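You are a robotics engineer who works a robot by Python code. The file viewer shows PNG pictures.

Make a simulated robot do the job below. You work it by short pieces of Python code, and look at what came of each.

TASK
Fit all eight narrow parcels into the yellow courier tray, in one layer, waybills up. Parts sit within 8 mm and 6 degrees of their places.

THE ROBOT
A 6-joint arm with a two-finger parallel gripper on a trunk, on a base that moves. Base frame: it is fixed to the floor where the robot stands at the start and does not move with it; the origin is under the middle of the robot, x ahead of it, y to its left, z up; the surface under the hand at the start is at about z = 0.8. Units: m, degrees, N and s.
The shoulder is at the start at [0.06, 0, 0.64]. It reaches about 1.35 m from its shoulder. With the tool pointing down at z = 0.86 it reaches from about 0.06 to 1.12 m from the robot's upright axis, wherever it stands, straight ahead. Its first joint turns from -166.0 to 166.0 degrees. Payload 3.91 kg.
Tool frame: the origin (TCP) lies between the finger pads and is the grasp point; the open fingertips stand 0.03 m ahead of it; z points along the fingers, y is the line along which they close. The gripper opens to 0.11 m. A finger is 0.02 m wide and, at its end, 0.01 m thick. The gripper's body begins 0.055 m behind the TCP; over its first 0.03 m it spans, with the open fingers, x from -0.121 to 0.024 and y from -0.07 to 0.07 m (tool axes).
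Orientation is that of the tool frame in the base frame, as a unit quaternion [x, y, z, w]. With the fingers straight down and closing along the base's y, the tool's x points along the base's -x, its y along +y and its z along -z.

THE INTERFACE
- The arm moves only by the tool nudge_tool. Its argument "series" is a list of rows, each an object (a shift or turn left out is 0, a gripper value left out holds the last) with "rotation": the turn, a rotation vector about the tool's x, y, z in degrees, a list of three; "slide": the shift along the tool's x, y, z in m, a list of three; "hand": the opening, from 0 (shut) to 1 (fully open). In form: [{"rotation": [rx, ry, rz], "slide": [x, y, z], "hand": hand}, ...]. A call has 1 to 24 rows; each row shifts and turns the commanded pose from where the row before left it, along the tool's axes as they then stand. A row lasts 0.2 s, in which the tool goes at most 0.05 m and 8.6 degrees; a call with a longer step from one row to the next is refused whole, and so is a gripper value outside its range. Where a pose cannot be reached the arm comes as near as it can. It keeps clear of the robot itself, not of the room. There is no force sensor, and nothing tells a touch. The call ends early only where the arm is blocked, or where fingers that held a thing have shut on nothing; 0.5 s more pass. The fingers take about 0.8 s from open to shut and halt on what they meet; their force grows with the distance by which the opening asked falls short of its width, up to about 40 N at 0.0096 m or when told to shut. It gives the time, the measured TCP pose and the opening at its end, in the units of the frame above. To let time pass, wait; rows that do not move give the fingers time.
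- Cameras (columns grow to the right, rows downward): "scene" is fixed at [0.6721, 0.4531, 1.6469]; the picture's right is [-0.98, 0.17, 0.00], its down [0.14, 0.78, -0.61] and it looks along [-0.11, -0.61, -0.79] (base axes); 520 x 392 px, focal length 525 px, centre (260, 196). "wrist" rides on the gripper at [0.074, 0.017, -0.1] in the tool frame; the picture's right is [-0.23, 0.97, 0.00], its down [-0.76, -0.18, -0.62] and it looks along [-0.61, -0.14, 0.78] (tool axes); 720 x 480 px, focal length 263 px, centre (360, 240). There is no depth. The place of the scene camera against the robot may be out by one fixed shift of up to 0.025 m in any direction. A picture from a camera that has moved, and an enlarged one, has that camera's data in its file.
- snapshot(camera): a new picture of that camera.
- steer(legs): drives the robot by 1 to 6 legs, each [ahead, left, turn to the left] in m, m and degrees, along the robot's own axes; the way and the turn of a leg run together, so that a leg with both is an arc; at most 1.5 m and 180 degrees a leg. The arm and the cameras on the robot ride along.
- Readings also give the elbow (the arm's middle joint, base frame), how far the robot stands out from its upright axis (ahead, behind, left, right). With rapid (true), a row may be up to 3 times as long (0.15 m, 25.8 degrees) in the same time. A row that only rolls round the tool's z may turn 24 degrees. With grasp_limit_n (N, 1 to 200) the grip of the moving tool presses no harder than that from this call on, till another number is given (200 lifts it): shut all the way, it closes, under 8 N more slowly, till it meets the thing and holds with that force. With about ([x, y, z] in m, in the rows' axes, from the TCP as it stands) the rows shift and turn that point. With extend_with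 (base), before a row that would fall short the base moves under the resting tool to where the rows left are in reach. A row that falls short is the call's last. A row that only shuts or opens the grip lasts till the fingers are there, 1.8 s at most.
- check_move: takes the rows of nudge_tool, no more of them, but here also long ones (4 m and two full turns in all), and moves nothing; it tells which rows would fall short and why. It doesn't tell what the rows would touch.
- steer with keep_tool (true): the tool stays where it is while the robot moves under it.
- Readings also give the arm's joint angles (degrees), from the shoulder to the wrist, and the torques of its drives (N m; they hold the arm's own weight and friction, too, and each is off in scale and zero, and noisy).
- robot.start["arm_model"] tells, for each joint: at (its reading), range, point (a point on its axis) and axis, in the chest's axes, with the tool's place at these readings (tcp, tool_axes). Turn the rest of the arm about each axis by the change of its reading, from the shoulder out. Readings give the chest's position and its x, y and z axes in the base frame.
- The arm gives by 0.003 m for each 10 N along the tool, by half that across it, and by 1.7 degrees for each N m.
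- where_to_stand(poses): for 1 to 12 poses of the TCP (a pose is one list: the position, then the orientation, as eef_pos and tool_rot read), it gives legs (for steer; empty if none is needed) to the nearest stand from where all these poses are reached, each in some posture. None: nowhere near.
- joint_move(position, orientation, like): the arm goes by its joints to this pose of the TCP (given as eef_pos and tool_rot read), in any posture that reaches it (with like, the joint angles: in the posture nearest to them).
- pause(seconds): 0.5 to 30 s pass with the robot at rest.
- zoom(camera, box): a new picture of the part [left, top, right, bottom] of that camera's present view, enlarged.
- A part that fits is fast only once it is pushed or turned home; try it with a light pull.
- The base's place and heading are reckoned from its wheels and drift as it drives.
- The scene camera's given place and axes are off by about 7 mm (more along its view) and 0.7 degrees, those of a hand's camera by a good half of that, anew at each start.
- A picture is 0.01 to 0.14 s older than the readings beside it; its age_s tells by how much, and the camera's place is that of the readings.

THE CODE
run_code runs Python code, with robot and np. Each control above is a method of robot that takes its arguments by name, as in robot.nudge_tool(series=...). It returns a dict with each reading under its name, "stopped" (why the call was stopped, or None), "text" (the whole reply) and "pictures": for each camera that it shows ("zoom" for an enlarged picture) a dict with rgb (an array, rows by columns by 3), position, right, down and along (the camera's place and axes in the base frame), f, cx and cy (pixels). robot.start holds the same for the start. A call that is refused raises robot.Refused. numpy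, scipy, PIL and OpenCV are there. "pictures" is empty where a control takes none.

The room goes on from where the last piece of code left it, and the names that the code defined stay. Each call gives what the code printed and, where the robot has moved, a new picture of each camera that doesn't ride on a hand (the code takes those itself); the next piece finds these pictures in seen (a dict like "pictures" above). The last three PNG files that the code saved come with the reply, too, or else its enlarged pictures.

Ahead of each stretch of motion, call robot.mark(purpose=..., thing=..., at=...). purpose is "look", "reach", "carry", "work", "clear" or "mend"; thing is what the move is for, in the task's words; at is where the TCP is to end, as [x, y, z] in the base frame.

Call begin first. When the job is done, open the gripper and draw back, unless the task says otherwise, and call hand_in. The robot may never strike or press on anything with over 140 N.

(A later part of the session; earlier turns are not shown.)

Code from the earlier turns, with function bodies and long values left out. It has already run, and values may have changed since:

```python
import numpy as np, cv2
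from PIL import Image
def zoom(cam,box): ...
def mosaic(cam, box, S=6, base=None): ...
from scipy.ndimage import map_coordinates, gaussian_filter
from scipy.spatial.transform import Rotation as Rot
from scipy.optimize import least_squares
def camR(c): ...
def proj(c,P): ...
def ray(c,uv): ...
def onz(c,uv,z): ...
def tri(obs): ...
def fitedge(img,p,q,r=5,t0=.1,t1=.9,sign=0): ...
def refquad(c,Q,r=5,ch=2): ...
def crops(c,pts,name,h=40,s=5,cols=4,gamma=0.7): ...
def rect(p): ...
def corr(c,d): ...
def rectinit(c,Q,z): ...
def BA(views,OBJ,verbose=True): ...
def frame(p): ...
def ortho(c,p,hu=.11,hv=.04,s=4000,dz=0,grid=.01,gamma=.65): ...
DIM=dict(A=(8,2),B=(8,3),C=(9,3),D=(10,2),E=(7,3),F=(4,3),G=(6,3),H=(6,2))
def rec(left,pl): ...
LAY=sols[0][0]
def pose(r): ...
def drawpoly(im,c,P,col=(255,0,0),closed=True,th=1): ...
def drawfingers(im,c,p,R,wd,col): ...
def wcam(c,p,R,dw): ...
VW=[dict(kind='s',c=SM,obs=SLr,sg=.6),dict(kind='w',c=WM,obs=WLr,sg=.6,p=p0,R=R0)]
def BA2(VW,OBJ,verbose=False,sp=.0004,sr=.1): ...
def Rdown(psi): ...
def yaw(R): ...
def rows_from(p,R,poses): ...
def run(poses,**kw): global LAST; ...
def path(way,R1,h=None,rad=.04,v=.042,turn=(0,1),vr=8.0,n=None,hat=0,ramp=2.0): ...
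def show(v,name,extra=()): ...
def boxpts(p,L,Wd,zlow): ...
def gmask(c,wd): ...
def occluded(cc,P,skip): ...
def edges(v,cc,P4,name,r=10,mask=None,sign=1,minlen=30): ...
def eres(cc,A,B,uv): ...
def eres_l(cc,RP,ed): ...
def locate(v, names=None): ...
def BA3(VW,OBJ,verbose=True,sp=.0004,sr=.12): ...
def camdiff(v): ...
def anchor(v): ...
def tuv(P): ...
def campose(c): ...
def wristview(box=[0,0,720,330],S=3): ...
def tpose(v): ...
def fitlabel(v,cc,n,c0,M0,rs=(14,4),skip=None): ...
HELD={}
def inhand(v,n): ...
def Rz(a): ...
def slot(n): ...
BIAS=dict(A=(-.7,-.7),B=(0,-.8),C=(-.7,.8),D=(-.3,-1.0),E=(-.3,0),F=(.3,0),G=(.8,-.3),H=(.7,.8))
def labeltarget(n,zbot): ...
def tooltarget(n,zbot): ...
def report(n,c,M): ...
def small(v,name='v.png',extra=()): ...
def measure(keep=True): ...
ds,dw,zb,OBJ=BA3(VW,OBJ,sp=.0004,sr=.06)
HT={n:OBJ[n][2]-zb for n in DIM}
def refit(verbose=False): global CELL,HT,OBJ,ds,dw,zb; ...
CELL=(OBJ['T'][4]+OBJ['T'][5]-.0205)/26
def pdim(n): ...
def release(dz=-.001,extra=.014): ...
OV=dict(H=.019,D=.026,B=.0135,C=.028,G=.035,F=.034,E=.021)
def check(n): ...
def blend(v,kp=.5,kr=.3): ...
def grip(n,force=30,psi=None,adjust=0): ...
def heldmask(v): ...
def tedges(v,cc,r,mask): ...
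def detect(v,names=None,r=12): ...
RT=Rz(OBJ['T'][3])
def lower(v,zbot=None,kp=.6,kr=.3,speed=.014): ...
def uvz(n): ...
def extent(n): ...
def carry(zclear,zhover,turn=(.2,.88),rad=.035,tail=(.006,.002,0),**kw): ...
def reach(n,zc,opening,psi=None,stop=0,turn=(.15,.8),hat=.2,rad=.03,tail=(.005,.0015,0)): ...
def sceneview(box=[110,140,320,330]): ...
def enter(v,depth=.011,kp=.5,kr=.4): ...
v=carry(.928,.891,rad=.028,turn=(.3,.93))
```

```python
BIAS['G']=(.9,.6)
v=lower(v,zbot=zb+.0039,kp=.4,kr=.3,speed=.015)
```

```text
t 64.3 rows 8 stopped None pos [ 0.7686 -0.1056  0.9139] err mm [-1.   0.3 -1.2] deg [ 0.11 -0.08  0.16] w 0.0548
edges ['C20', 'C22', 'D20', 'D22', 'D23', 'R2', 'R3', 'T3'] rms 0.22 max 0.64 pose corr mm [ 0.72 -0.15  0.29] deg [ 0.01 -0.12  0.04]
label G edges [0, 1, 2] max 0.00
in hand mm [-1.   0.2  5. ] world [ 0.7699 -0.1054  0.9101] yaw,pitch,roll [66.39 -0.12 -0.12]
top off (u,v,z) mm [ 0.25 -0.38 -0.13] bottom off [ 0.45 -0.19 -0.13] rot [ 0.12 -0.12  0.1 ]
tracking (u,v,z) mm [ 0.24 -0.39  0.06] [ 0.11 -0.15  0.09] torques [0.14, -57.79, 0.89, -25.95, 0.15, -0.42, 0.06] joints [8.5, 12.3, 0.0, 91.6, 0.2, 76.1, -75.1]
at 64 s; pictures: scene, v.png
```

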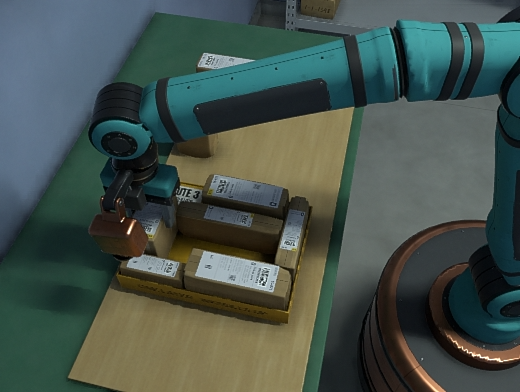

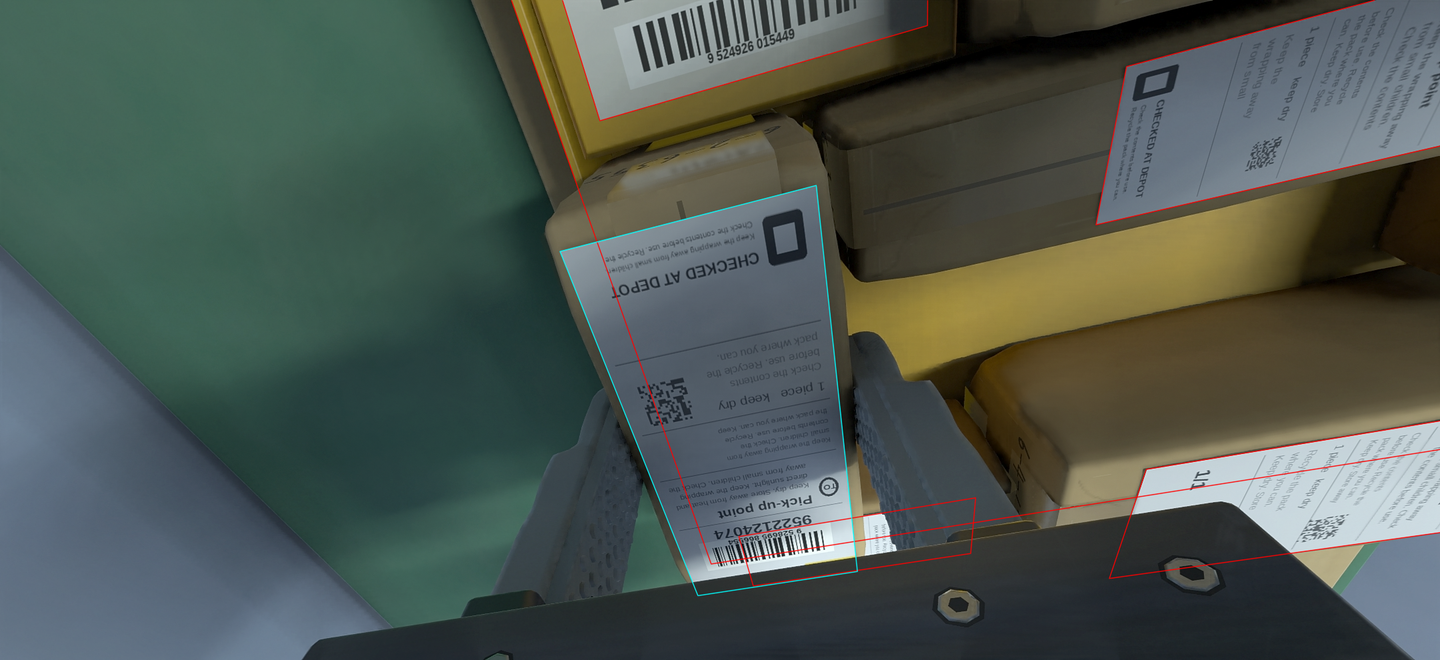

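```python
v=release(dz=0,extra=.016)
blend(v,.3,.2)
def slot(n):
    i,j,a,b=LAY[n];return np.array([(i+a/2-7.5)*CELL,(j+b/2-5.5)*CELL]),(0 if a==DIM[n][0] else (-90 if n=='F' else 90))
OV['F']=.027
v=reach('F',.995,.096,psi=OBJ['F'][3]+90,tail=(0,),rad=.035,hat=.15)
```

```text
t 64.9 rows 1 stopped None pos [ 0.7692 -0.1053  0.9153] err mm [-0.4  0.6  0.2] deg [ 0.2  -0.02  0.16] w 0.0705
edges ['C20', 'C22', 'D20', 'D22', 'D23', 'H20', 'R2', 'R3', 'T3'] rms 0.24 max 0.71 pose corr mm [-0.07  0.02 -0.68] deg [ 0.04 -0.26  0.07]
label G edges [0, 1, 2] max 0.00
in hand mm [-0.2 -0.1  4.9] world [ 0.7699 -0.1056  0.91  ] yaw,pitch,roll [66.37 -0.09  0.03]
top off (u,v,z) mm [ 0.23 -0.56 -0.24] bottom off [ 0.18 -0.42 -0.24] rot [0.09 0.03 0.07]
t 67.6 rows 11 stopped None pos [ 0.6743 -0.3314  0.9237] err mm [ 0.9 -2.6 -1.5] deg [ 0.22 -0.13  0.03] w 0.0964
edges ['F0', 'F1', 'F2', 'F3'] rms 0.26 max 0.51 pose corr mm [0.13 0.73 0.66] deg [ 0.34 -0.12 -0.01]
parcel in tool mm [-1.9  2.1  2. ] yaw -89.84 tracking [ 2.13 -1.92 -0.98] [ 0.44 -0.21 -0.16]
at 68 s; pictures: scene, v.png
```

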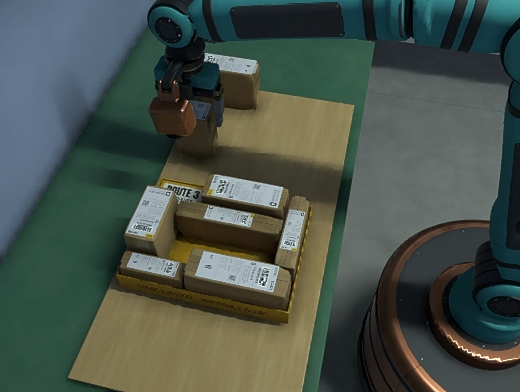

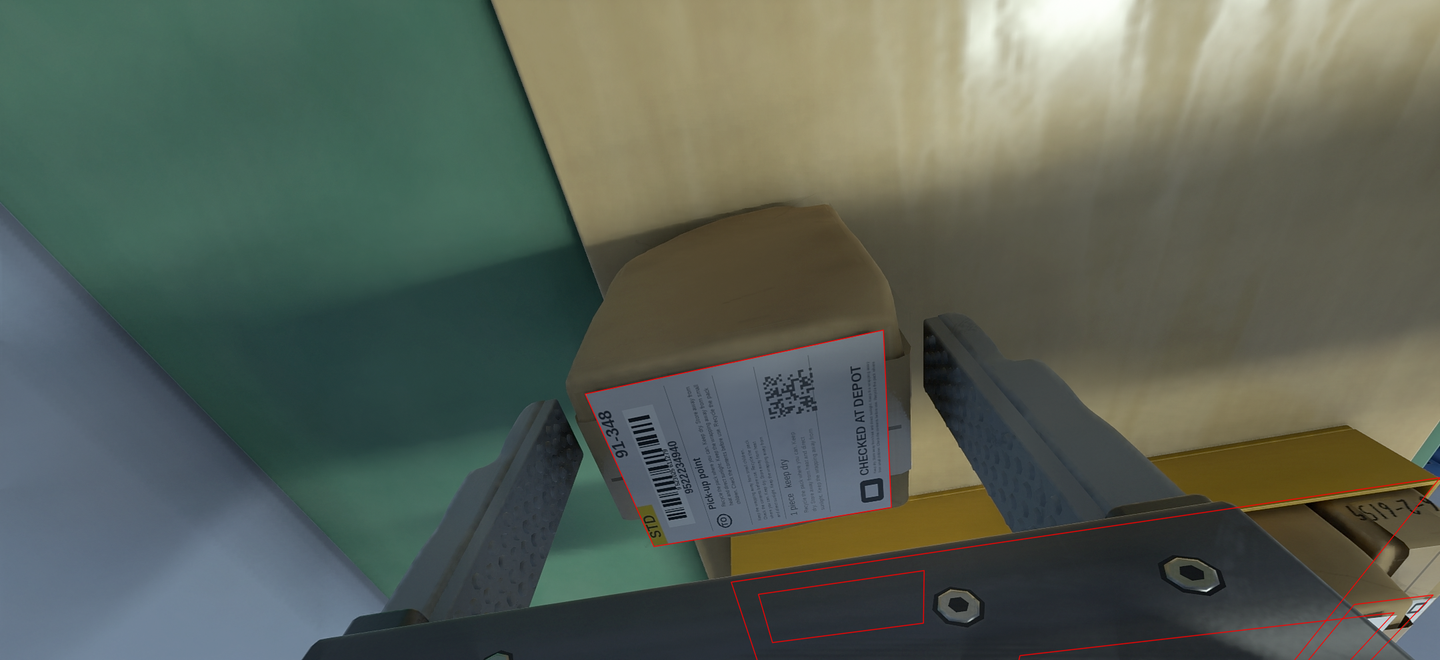

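```python
for n in 'FG': VW[1]['obs'].pop(n,None)
sv=sceneview();print(detect(sv,['A2','H2','D2','B2','C2','G2','R','T'],5));VW.append(sv)
refit();print(OBJ['F'],v['e'])
for n in ('A2','H2','D2','B2','C2','G2'): print(*extent(n))
p,R=tpose(v);print('parcel in tool',R.T@(OBJ['F'][:3]-p)*1e3)
blend(v,.5,.3)
v=grip('F',force=34,psi=OBJ['F'][3]+90,adjust=1)
show(sv,'s.png')
```

```text
['A20', 'A21', 'A22', 'A23', 'B20', 'B21', 'B22', 'B23', 'C20', 'C21', 'C22', 'C23', 'D20', 'D21', 'D22', 'D23', 'G20', 'G21', 'G22', 'G23', 'H20', 'H21', 'H22', 'H23', 'R0', 'T0']
T [  0.6608  -0.0682   0.8515 -23.7045   0.2944   0.2186] cell 0.018940011085570422 zb 0.8103426636166927
[  0.6733  -0.3296   0.9216 -23.4357   0.0621   0.047 ] [ 0.      0.0001 -0.      0.0039 -0.001  -0.0037]
A2 u -142.3 -106.4 v -105.1 44.2 z 28.8 yaw 90.1
H2 u 30.6 142.0 v 69.5 105.1 z 22.8 yaw 0.03
D2 u -105.3 81.9 v -46.3 -10.4 z 34.8 yaw 0.1
B2 u -103.8 45.7 v -104.2 -49.1 z 50.8 yaw -0.23
C2 u -139.9 28.4 v 50.0 104.9 z 42.8 yaw 0.1
G2 u 87.6 142.2 v -46.3 65.1 z 58.8 yaw 90.05
parcel in tool [-1.7092  2.0397  1.9091]
t 68.7 rows 2 stopped None pos [ 0.6745 -0.3292  0.9247] err mm [1.2 0.4 0.1] deg [ 0.22 -0.13  0.02] w 0.0735
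label F edges [0, 1, 2, 3] max 2.92
in hand mm [-6.1  1.5 10.9] world [ 0.6756 -0.3242  0.9139] yaw,pitch,roll [-23.47   0.13   7.38]
was [  0.6733  -0.3296   0.9216 -23.4357] tracking [ 1.45 -0.23  0.15] [ 0.19 -0.16 -0.12]
at 69 s; pictures: scene, v.png, s.png
```

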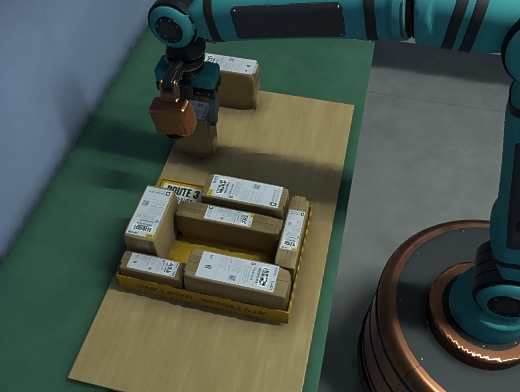

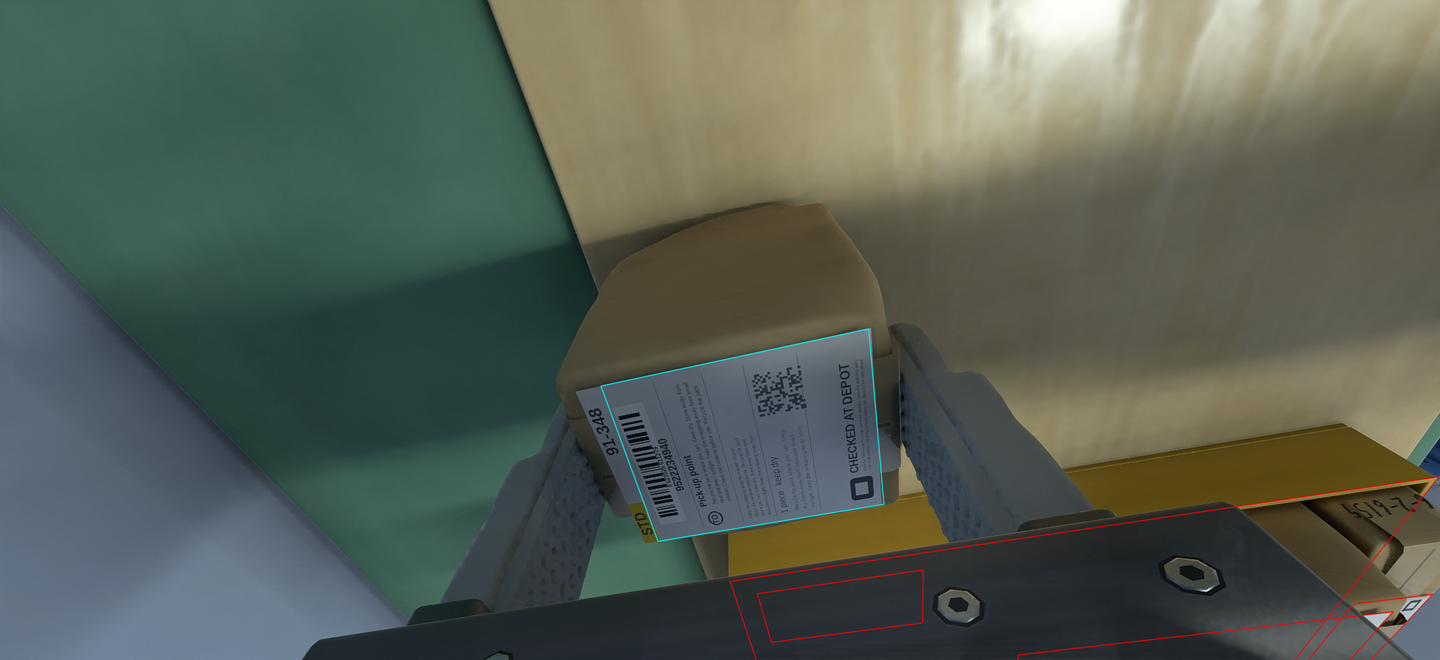

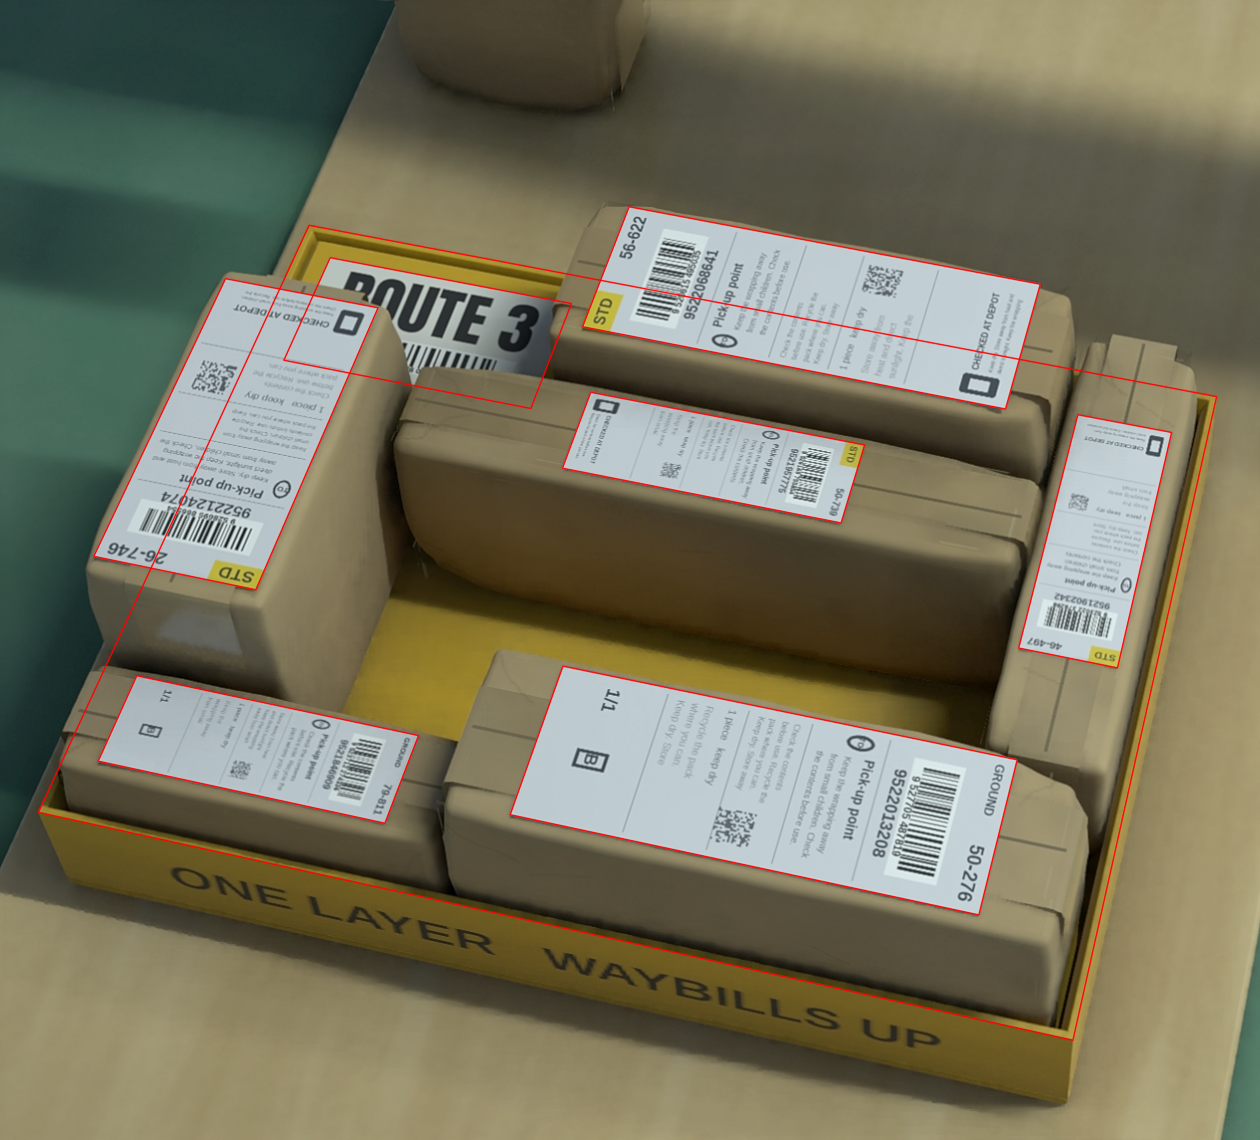

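```python
fitlabel.__defaults__=((8,3),None)
p,R=tpose(v);HELD.update(c=R.T@(OBJ['F'][:3]-p),M=R.T@Rz(OBJ['F'][3]));HELD['c'][1]=0
c,M=inhand(v,'F');c,M=inhand(v,'F')
show(v,'v.png',extra=[c+rect([0,0,0,0,*OBJ['F'][4:]])@M.T]);Image.open('v.png').crop((700,250,1600,950)).save('v.png')
```

```text
label F edges [0, 1, 2] max 0.02
in hand mm [-0.9 -0.2  2.4] world [ 0.6751 -0.3296  0.9223] yaw,pitch,roll [-23.38   0.24  -0.14]
label F edges [0, 1, 2] max 0.01
in hand mm [-0.8 -0.2  2.3] world [ 0.675  -0.3297  0.9224] yaw,pitch,roll [-23.36   0.27  -0.25]
at 69 s; pictures: v.png
```

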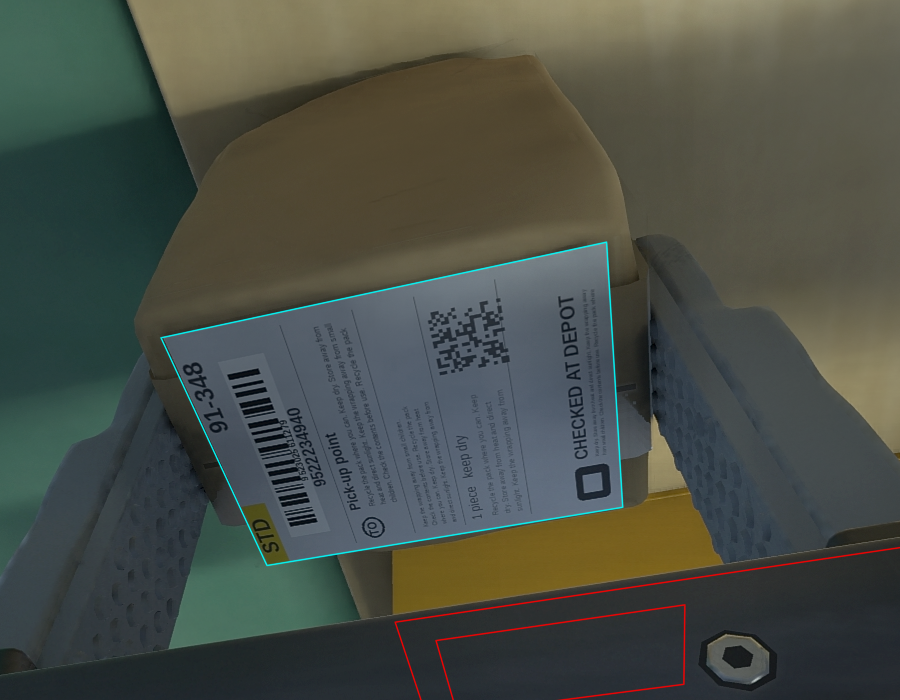

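```python
BIAS['F']=(1.2,1.1);FLOOR=zb+.0041-OBJ['T'][2]
HELD['M']=Rdown(OBJ['F'][3]+90).T@Rz(OBJ['F'][3])
blend(v,.25,.2)
v=carry(.934,.915,rad=.028,turn=(.2,.92),tail=(.004,.001,0))
```

```text
t 72.7 rows 18 stopped None pos [ 0.723  -0.0612  1.0294] err mm [-2.1  2.8  0.8] deg [-0.09  0.14  0.28] w 0.0735
edges ['B20', 'B22', 'B23', 'C20', 'C22', 'C23', 'D20', 'D22', 'D23', 'E0', 'E2', 'E3', 'H21', 'H22', 'R0', 'T0'] rms 0.10 max 0.27 pose corr mm [-0.2  -0.12 -0.11] deg [ 0.04 -0.02 -0.1 ]
label F edges [0, 1, 2] max 0.01
in hand mm [-1.  -0.1  2.5] world [ 0.7236 -0.0619  1.027 ] yaw,pitch,roll [-113.38    0.18   -0.4 ]
top off (u,v,z) mm [ -3.05   1.57 101.35] bottom off [ -3.84   1.91 101.35] rot [0.18 0.4  0.32]
tracking (u,v,z) mm [-3.25  1.5   1.03] [-0.15  0.14  0.17] torques [0.15, -48.77, 0.81, -26.67, 0.16, -0.52, 0.05] joints [5.3, 6.5, 0.0, 86.9, 0.0, 86.5, 18.1]
at 73 s; pictures: scene, v.png
```

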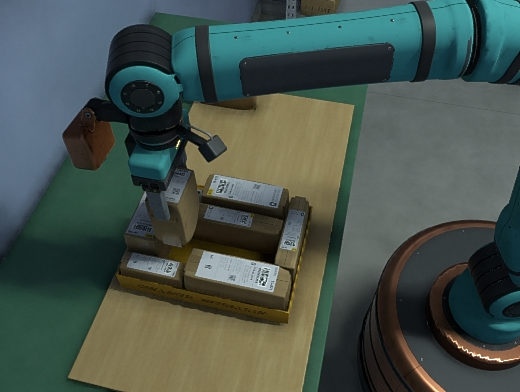

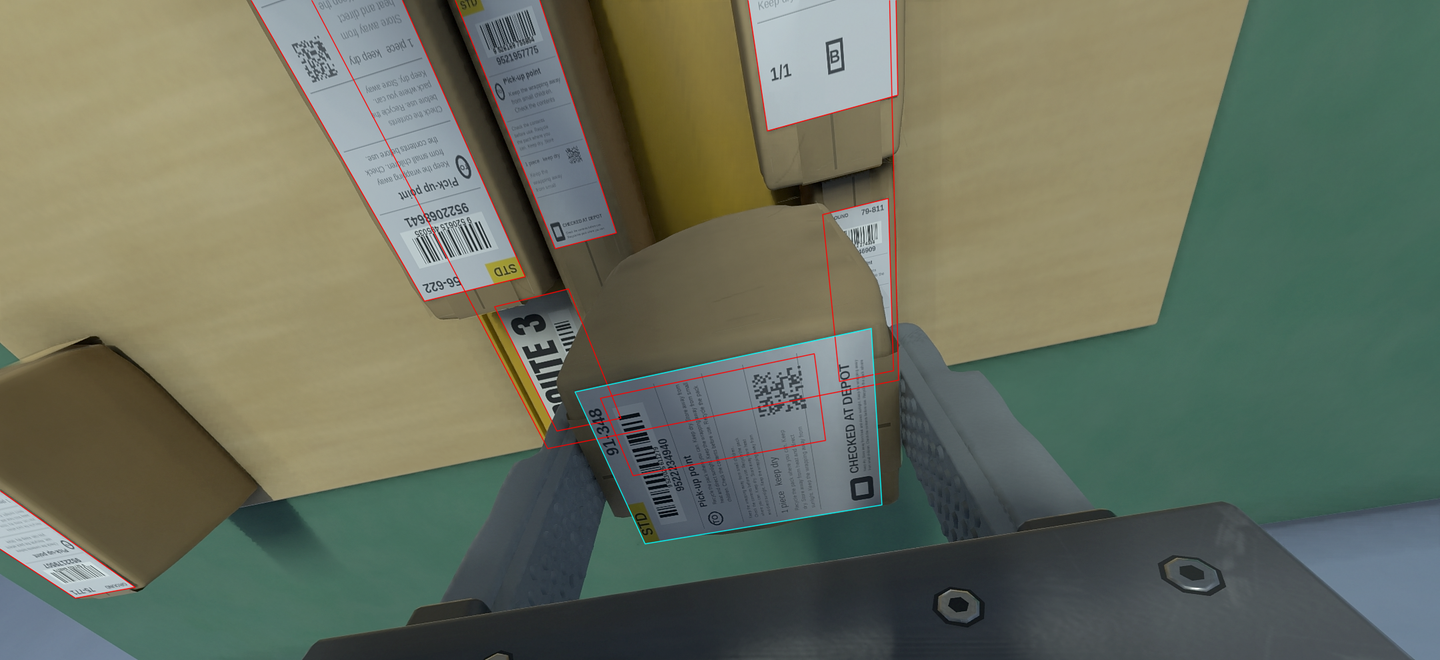

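```python
def fitlabel(v,cc,n,c0,M0,rs=(8,3),skip=None):
    L,Wd=OBJ[n][4:];loc=rect([0,0,0,0,L,Wd]);e=np.zeros(6)
    def pm(e): return c0+e[:3],Rot.from_rotvec(np.radians(e[3:])).as_matrix()@M0
    def pts(e): c,M=pm(e);return c+loc@M.T
    vv=dict(c=v['c'],b=2*gaussian_filter(v['c']['rgb'][...,2].astype(np.float32),.8))
    for r_ in rs:
        ed=edges(vv,cc,pts(e),n,r_,gmask(v['c'],.11))
        s=least_squares(lambda e:np.r_[eres_l(cc,{n:pts(e)},ed)/.3,e[:3]/.003,e[3:]/2],e,x_scale=[.001]*3+[.5]*3,loss='soft_l1',f_scale=2);e=s.x
    print('label',n,'edges',sorted(set(i for _,i,_ in ed)),'max %.2f'%(abs(s.fun[:-6]).max()*.3))
    return pm(e)
for _ in range(2): c,M=inhand(v,'F');report('F',c,M)
sv=sceneview([110,150,240,290]);L,Wd=pdim('F');P=c+boxpts([0,0,0,0],L,Wd,-HT['F'])@M.T
show(sv,'s.png',extra=[c+rect([0,0,0,0,*OBJ['F'][4:]])@M.T,P[[1,2,6,5]],P[[0,1,5,4]]])
im=Image.open('s.png');im.resize((im.width*3//2,im.height*3//2),Image.LANCZOS).save('s.png')
```

```text
label F edges [0, 1, 2, 3] max 0.04
in hand mm [-1.1 -0.1  2.7] world [ 0.7237 -0.0619  1.0269] yaw,pitch,roll [-113.38    0.19   -0.32]
top off (u,v,z) mm [ -2.98   1.59 101.23] bottom off [ -3.59   1.95 101.24] rot [0.19 0.32 0.33]
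label F edges [0, 1, 2, 3] max 0.02
in hand mm [-1.1 -0.1  2.7] world [ 0.7237 -0.0619  1.0269] yaw,pitch,roll [-113.38    0.19   -0.32]
top off (u,v,z) mm [ -2.98   1.59 101.23] bottom off [ -3.6    1.96 101.23] rot [0.19 0.32 0.33]
at 73 s; pictures: s.png
```

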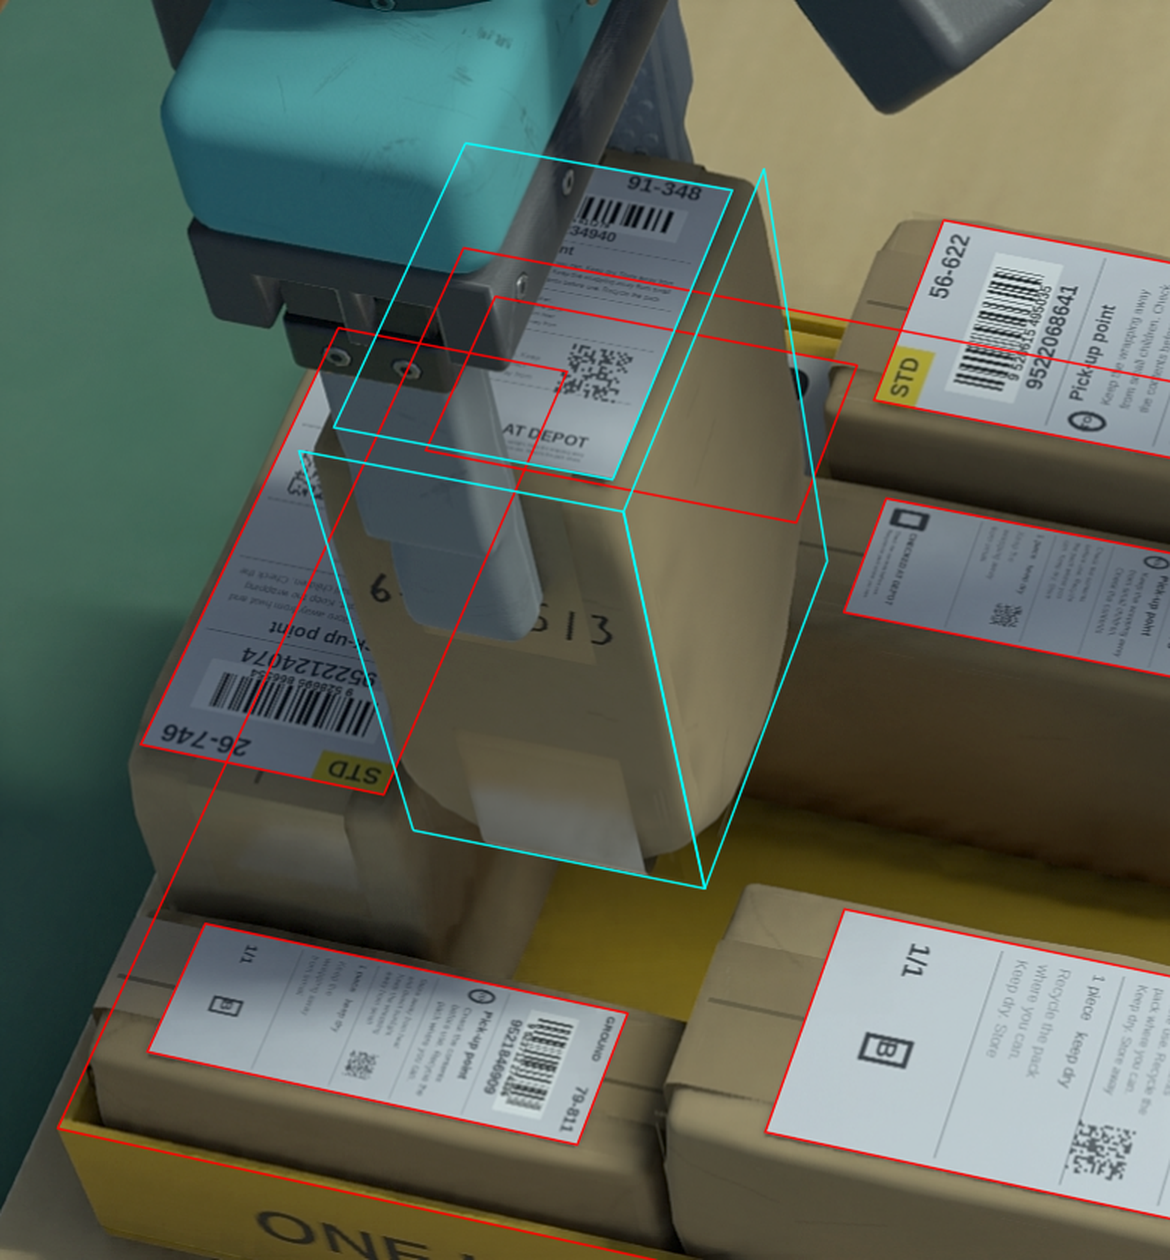

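```python
v=enter(v,depth=.016,kp=.75,kr=.35)
```

```text
t 73.8 rows 3 stopped None pos [ 0.7242 -0.0641  1.0136] err mm [-0.6 -0.1  0.3] deg [ 0.33 -0.2   0.1 ] w 0.0735
edges ['B20', 'B22', 'B23', 'C20', 'C23', 'D20', 'D22', 'D23', 'E0', 'E2', 'E3', 'H21', 'H22', 'R0', 'T0'] rms 0.11 max 0.26 pose corr mm [-0.02 -0.   -0.07] deg [ 0.02 -0.02 -0.04]
label F edges [0, 1, 2, 3] max 0.04
in hand mm [-1.1 -0.1  2.7] world [ 0.7255 -0.0647  1.0113] yaw,pitch,roll [-113.85    0.29    0.04]
top off (u,v,z) mm [-0.18 -0.3  85.59] bottom off [-0.1   0.27 85.59] rot [ 0.29 -0.04 -0.14]
tracking (u,v,z) mm [-0.18 -0.31  0.6 ] [ 0.29 -0.05 -0.14] torques [-0.54, -49.23, 0.96, -26.82, -0.03, -0.53, 0.1] joints [5.5, 6.5, 0.0, 88.5, -0.1, 84.5, 18.4]
at 74 s; pictures: scene, v.png
```

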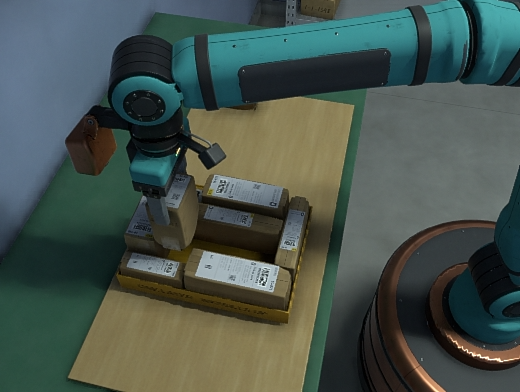

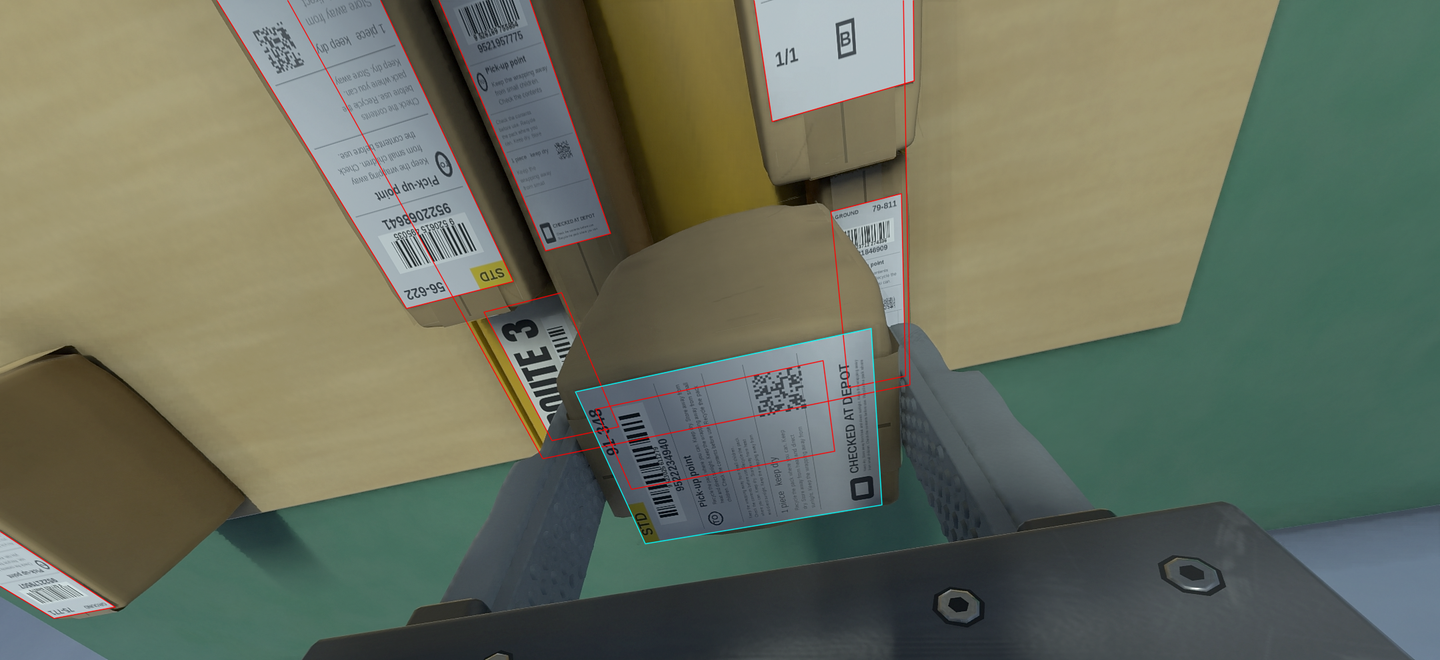

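```python
v=lower(v,zbot=zb+.0041,kp=.3,kr=.1,speed=.016)
```

```text
t 75.8 rows 8 stopped None pos [ 0.7254 -0.0633  0.9293] err mm [0.6 0.7 1. ] deg [ 0.37 -0.09  0.1 ] w 0.0735
edges ['B20', 'B22', 'B23', 'C20', 'C23', 'D20', 'D22', 'D23', 'H21', 'H22', 'R0'] rms 0.13 max 0.25 pose corr mm [-0.44  0.17 -0.11] deg [ 0.06 -0.01 -0.05]
label F edges [0, 1, 2, 3] max 0.06
in hand mm [-1.1 -0.1  2.6] world [ 0.7255 -0.0632  0.9262] yaw,pitch,roll [-113.86    0.3    -0.04]
top off (u,v,z) mm [-0.77  1.06  0.53] bottom off [-0.85  1.64  0.53] rot [ 0.3   0.04 -0.15]
tracking (u,v,z) mm [-0.76  1.05  0.53] [ 0.26  0.03 -0.15] torques [-0.19, -48.81, 0.77, -26.36, 0.0, -0.39, 0.06] joints [5.4, 7.2, 0.0, 96.6, -0.1, 75.8, 18.5]
at 76 s; pictures: scene, v.png
```

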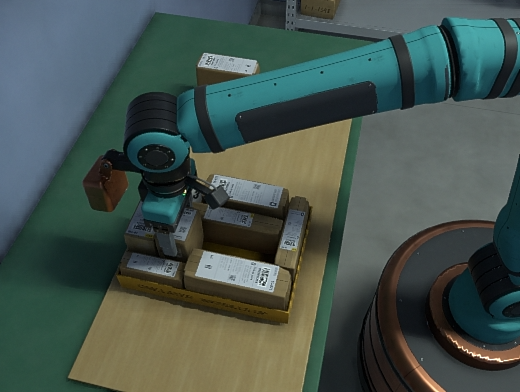

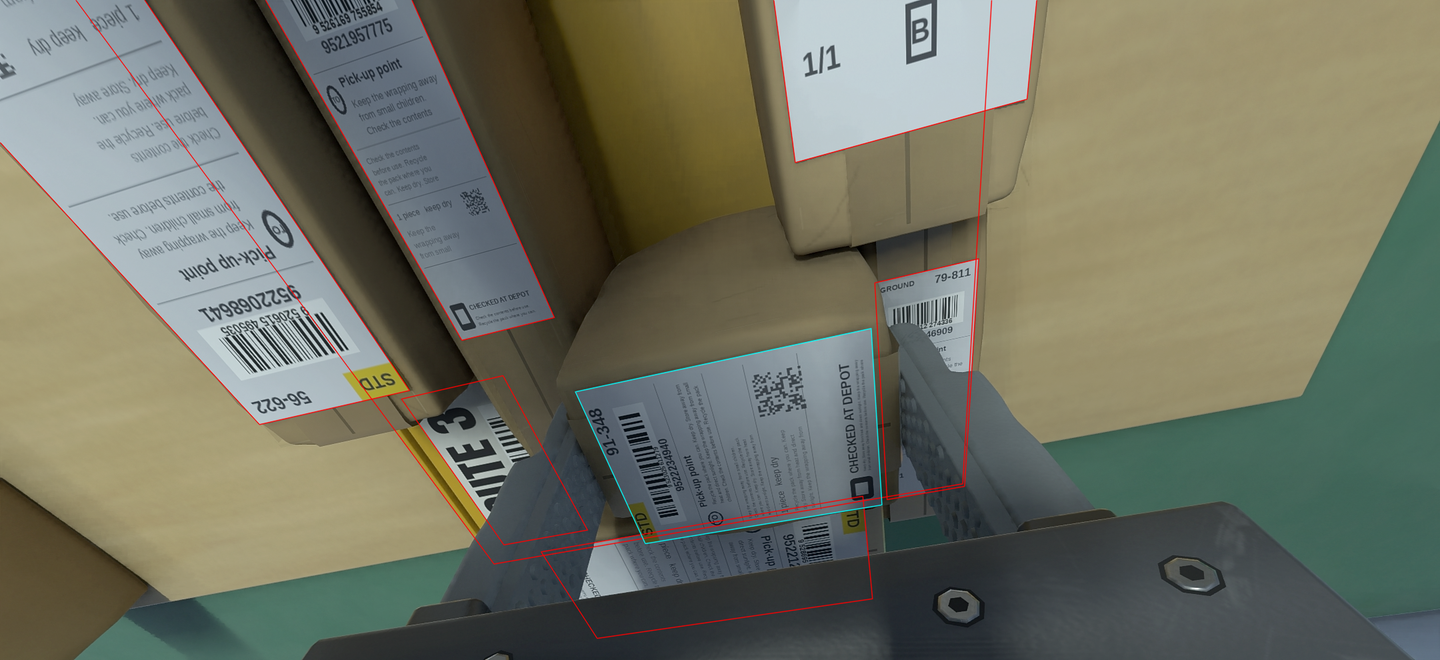

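```python
v=release(dz=0,extra=.014)
blend(v,.4,.2)
OV['E']=.019
v=reach('E',.995,.078,tail=(0,),rad=.035,hat=.3)
sv=sceneview();print(detect(sv,['A2','H2','D2','B2','C2','G2','F2','T'],5));VW.append(sv)
refit();print(OBJ['E'],v['e'])
for n in ('A2','H2','D2','B2','C2','G2','F2'): print(*extent(n))
p,R=tpose(v);print('parcel in tool',R.T@(OBJ['E'][:3]-p)*1e3)
show(sv,'s.png')
```

```text
t 76.4 rows 1 stopped None pos [ 0.7253 -0.0635  0.9291] err mm [0.5 0.5 0.8] deg [ 0.37 -0.09 -0.04] w 0.0875
edges ['B20', 'B22', 'B23', 'C20', 'C23', 'D20', 'D22', 'D23', 'H21', 'H22', 'H23', 'R0'] rms 0.13 max 0.22 pose corr mm [-0.43  0.2  -0.09] deg [ 0.06 -0.02 -0.05]
label F edges [0, 1, 2, 3] max 0.07
in hand mm [-1.1  0.3  2.5] world [ 0.7257 -0.063   0.9261] yaw,pitch,roll [-113.89    0.07   -0.06]
top off (u,v,z) mm [-0.71  1.31  0.4 ] bottom off [-0.82  1.44  0.4 ] rot [ 0.07  0.06 -0.18]
t 80.0 rows 15 stopped None pos [ 0.588  -0.4672  0.9251] err mm [ 1.2 -1.5  0.1] deg [-0.02 -0.11  0.49] w 0.0794
edges ['E0', 'E1', 'E2'] rms 0.04 max 0.08 pose corr mm [-0.47  0.61 -0.62] deg [0.02 0.01 0.01]
parcel in tool mm [ 1.9  0.8 10.2] yaw -0.43 tracking [ 1.94 -0.8  -0.84] [ 0.05 -0.05  0.43]
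['A20', 'A21', 'A22', 'A23', 'B20', 'B21', 'B22', 'B23', 'C20', 'C21', 'C22', 'C23', 'D20', 'D21', 'D22', 'D23', 'F20', 'F21', 'F22', 'F23', 'G20', 'G21', 'G22', 'G23', 'H20', 'H21', 'H22', 'H23', 'T0']
T [  0.6608  -0.0683   0.8516 -23.7025   0.2945   0.2186] cell 0.018945544429510863 zb 0.8103417557818495
[  0.5868  -0.4659   0.9141 -23.35     0.1189   0.0471] [-0.0004  0.0004 -0.0003  0.002   0.      0.0028]
A2 u -142.3 -106.4 v -105.1 44.2 z 28.8 yaw 90.1
H2 u 30.6 142.0 v 69.5 105.1 z 22.8 yaw 0.03
D2 u -105.3 81.9 v -46.3 -10.4 z 34.8 yaw 0.1
B2 u -103.8 45.7 v -104.2 -49.1 z 50.8 yaw -0.22
C2 u -139.9 28.4 v 50.1 104.9 z 42.8 yaw 0.11
G2 u 87.6 142.3 v -46.3 65.1 z 58.7 yaw 90.04
F2 u 29.8 84.6 v -5.9 67.7 z 74.7 yaw -90.17
parcel in tool [ 1.963   0.7428 10.3575]
at 80 s; pictures: scene, v.png, s.png
```

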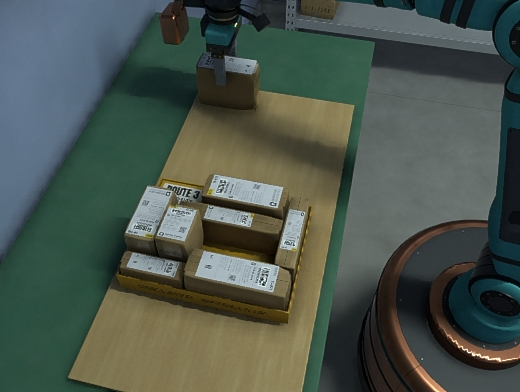

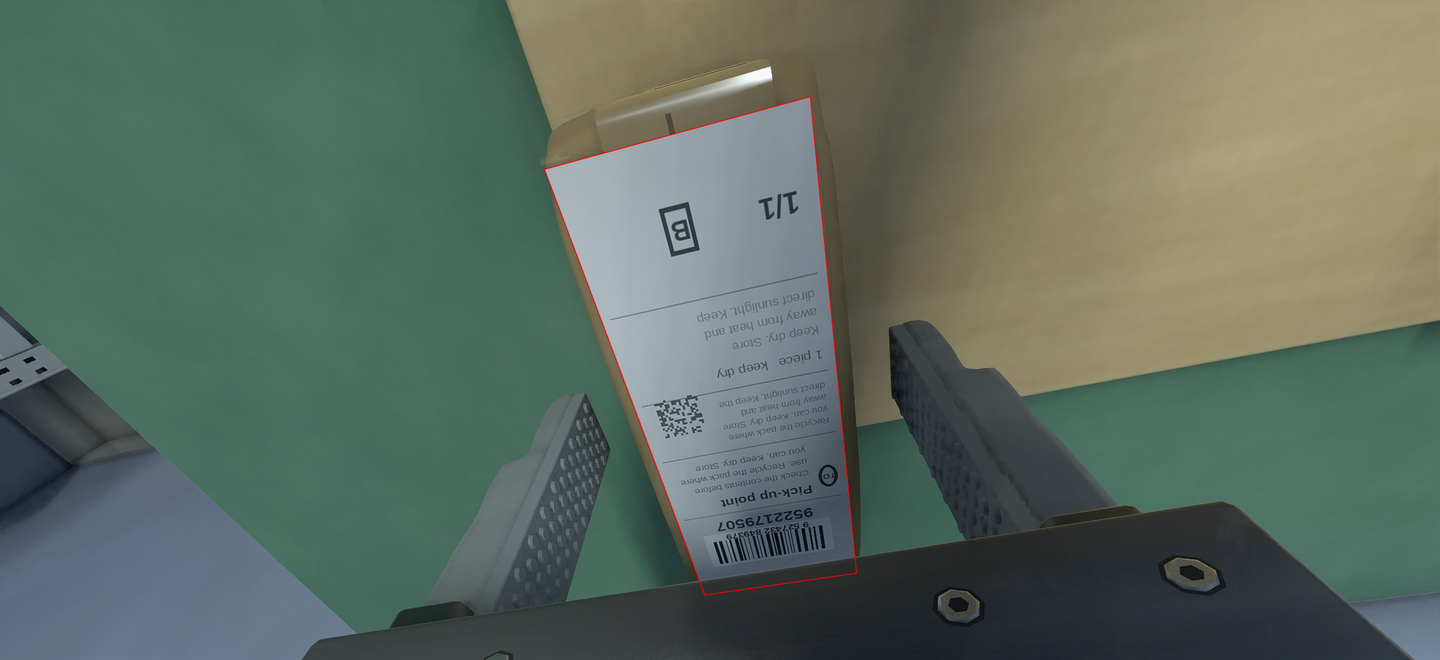

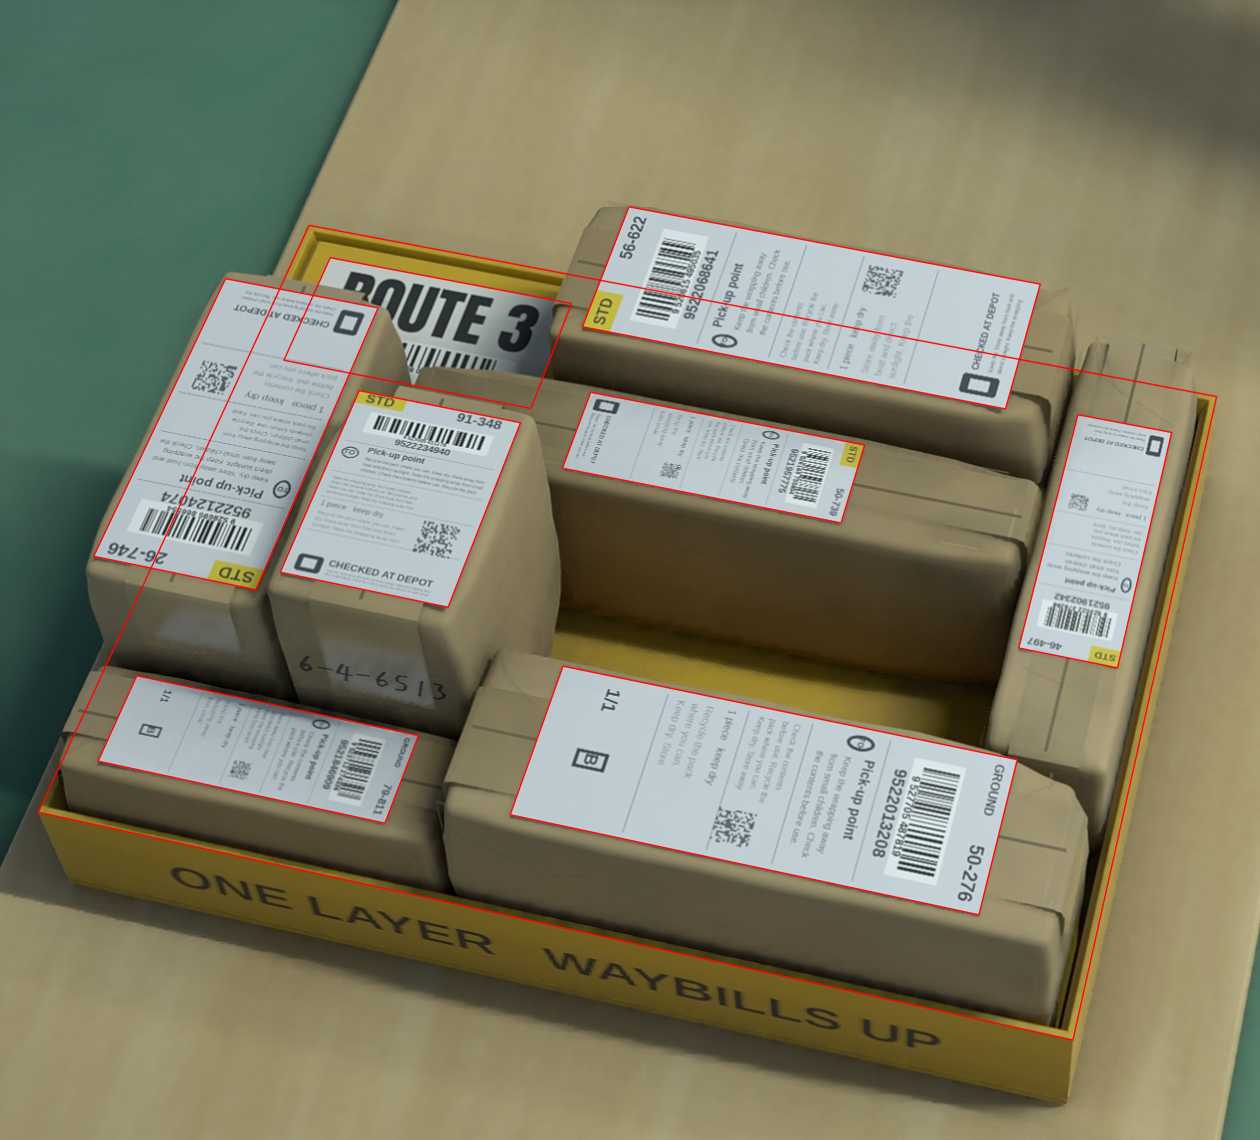

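```python
v=grip('E',force=34)
assert .052<LAST['width']<.057 and abs(HELD['c'][2]-.0104)<.002 and abs(HELD['c'][0]-.002)<.002
BIAS['E']=(-.4,.9);FLOOR=zb+.0041-OBJ['T'][2]
blend(v,.1,.15)
v=carry(.949,.932,rad=.035,tail=(.004,.001,0))
```

```text
t 81.1 rows 1 stopped None pos [ 0.5883 -0.4671  0.925 ] err mm [ 1.5 -1.4 -0. ] deg [0.36 0.04 0.6 ] w 0.0547
label E edges [0, 1, 2] max 0.02
in hand mm [ 2.1 -0.1 10.1] world [ 0.5868 -0.467   0.9145] yaw,pitch,roll [-23.39  -0.03   0.38]
was [  0.5868  -0.4659   0.9141 -23.35  ] tracking [ 2.64 -1.14 -0.41] [0.26 0.11 0.37]
t 85.1 rows 18 stopped None pos [ 0.6365 -0.0371  1.0441] err mm [ 0.8 -1.6 -1.7] deg [-0.01  0.08  0.44] w 0.0547
edges ['A20', 'A21', 'A22', 'A23', 'B20', 'B21', 'C22', 'C23'] rms 0.04 max 0.08 pose corr mm [0.04 0.23 0.14] deg [ 0.02 -0.04  0.05]
label E edges [0, 1, 2] max 0.00
in hand mm [ 2.1 -0.1 10.1] world [ 0.6341 -0.0356  1.0349] yaw,pitch,roll [-23.38   0.13  -0.03]
top off (u,v,z) mm [  0.64  -0.65 116.7 ] bottom off [  0.41  -0.71 116.7 ] rot [-0.03  0.13  0.32]
tracking (u,v,z) mm [ 0.61 -0.63 -0.86] [-0.02  0.12  0.32] torques [0.18, -37.37, 0.72, -27.53, 0.06, -0.48, 0.06] joints [3.6, -2.0, 0.0, 95.0, 0.0, 87.1, 19.2]
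at 85 s; pictures: scene, v.png
```

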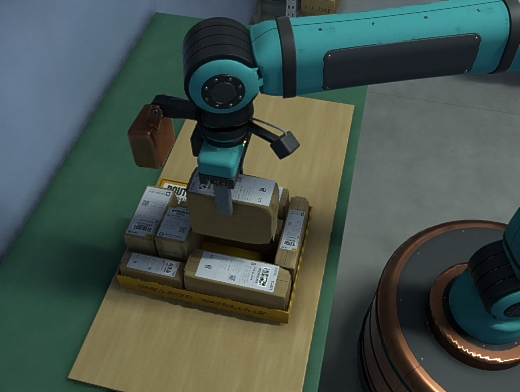

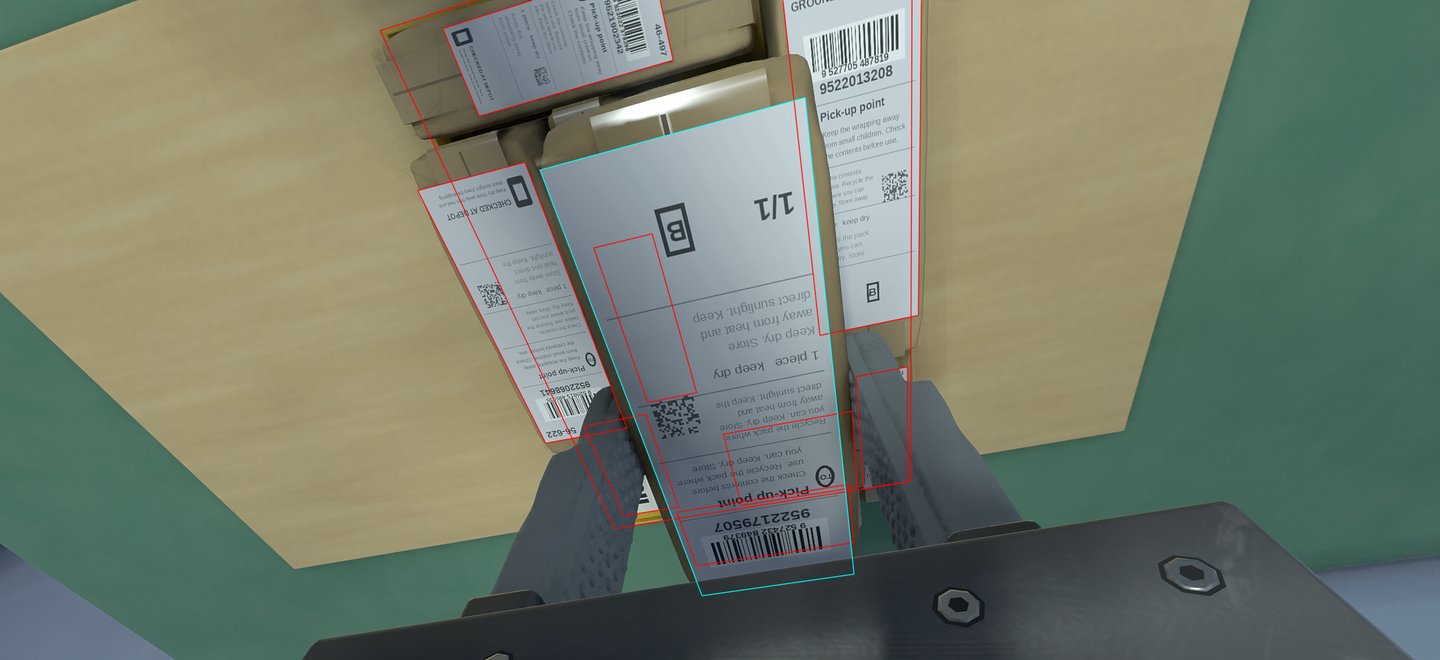

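```python
v=lower(v,zbot=.899,kp=.4,kr=.3,speed=.018)
c,M=inhand(v,'E');ct,_=labeltarget('E',FLOOR);off=((c-M[:,2]*HT['E']-ct)@RT)[:2]
if abs(off).max()<.0018: v=lower(v,zbot=zb+.0039,kp=.4,kr=.15,speed=.016)
```

```text
t 86.2 rows 4 stopped None pos [ 0.6364 -0.0358  1.0124] err mm [ 0.7 -0.3 -0.4] deg [-0.05 -0.03 -0.04] w 0.0547
edges ['A20', 'A21', 'A22', 'A23', 'B20', 'B21', 'B22', 'C22', 'F21'] rms 0.05 max 0.12 pose corr mm [-0.62  0.79  0.48] deg [ 0.05  0.04 -0.03]
label E edges [0, 1, 2] max 0.00
in hand mm [ 2.1 -0.1 10.1] world [ 0.6339 -0.0343  1.0026] yaw,pitch,roll [-23.89   0.17  -0.07]
top off (u,v,z) mm [-0.04  0.47 84.38] bottom off [-0.34  0.34 84.38] rot [-0.07  0.17 -0.18]
tracking (u,v,z) mm [-0.01  0.48 -0.19] [-0.1   0.17 -0.19] torques [-0.58, -35.83, 0.88, -27.5, 0.08, -0.49, 0.05] joints [3.5, -2.0, 0.0, 98.4, 0.0, 83.7, 19.9]
label E edges [0, 1, 2] max 0.00
in hand mm [ 2.1 -0.1 10.1] world [ 0.6339 -0.0343  1.0026] yaw,pitch,roll [-23.89   0.17  -0.07]
t 88.3 rows 8 stopped None pos [ 0.6357 -0.0356  0.9286] err mm [ 0.  -0.1  0.5] deg [ 0.07 -0.17 -0.03] w 0.0547
edges ['A20', 'A21', 'A23', 'B20', 'B21', 'B22', 'C20', 'C22', 'D20', 'D21', 'D23'] rms 0.06 max 0.14 pose corr mm [ 0.11 -0.08 -0.36] deg [-0.   -0.08  0.04]
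label E edges [0, 1, 2] max 0.00
in hand mm [ 2.1 -0.1 10.1] world [ 0.6338 -0.0349  0.9182] yaw,pitch,roll [-23.89  -0.03   0.02]
top off (u,v,z) mm [ 0.13 -0.16  0.01] bottom off [ 0.18 -0.13  0.01] rot [ 0.02 -0.03 -0.19]
tracking (u,v,z) mm [ 0.12 -0.16  0.21] [-0.01 -0.01 -0.19] torques [-0.24, -35.61, 0.91, -26.39, 0.18, -0.66, 0.04] joints [3.5, -1.2, 0.0, 106.4, 0.0, 74.8, 19.8]
at 88 s; pictures: scene, v.png
```

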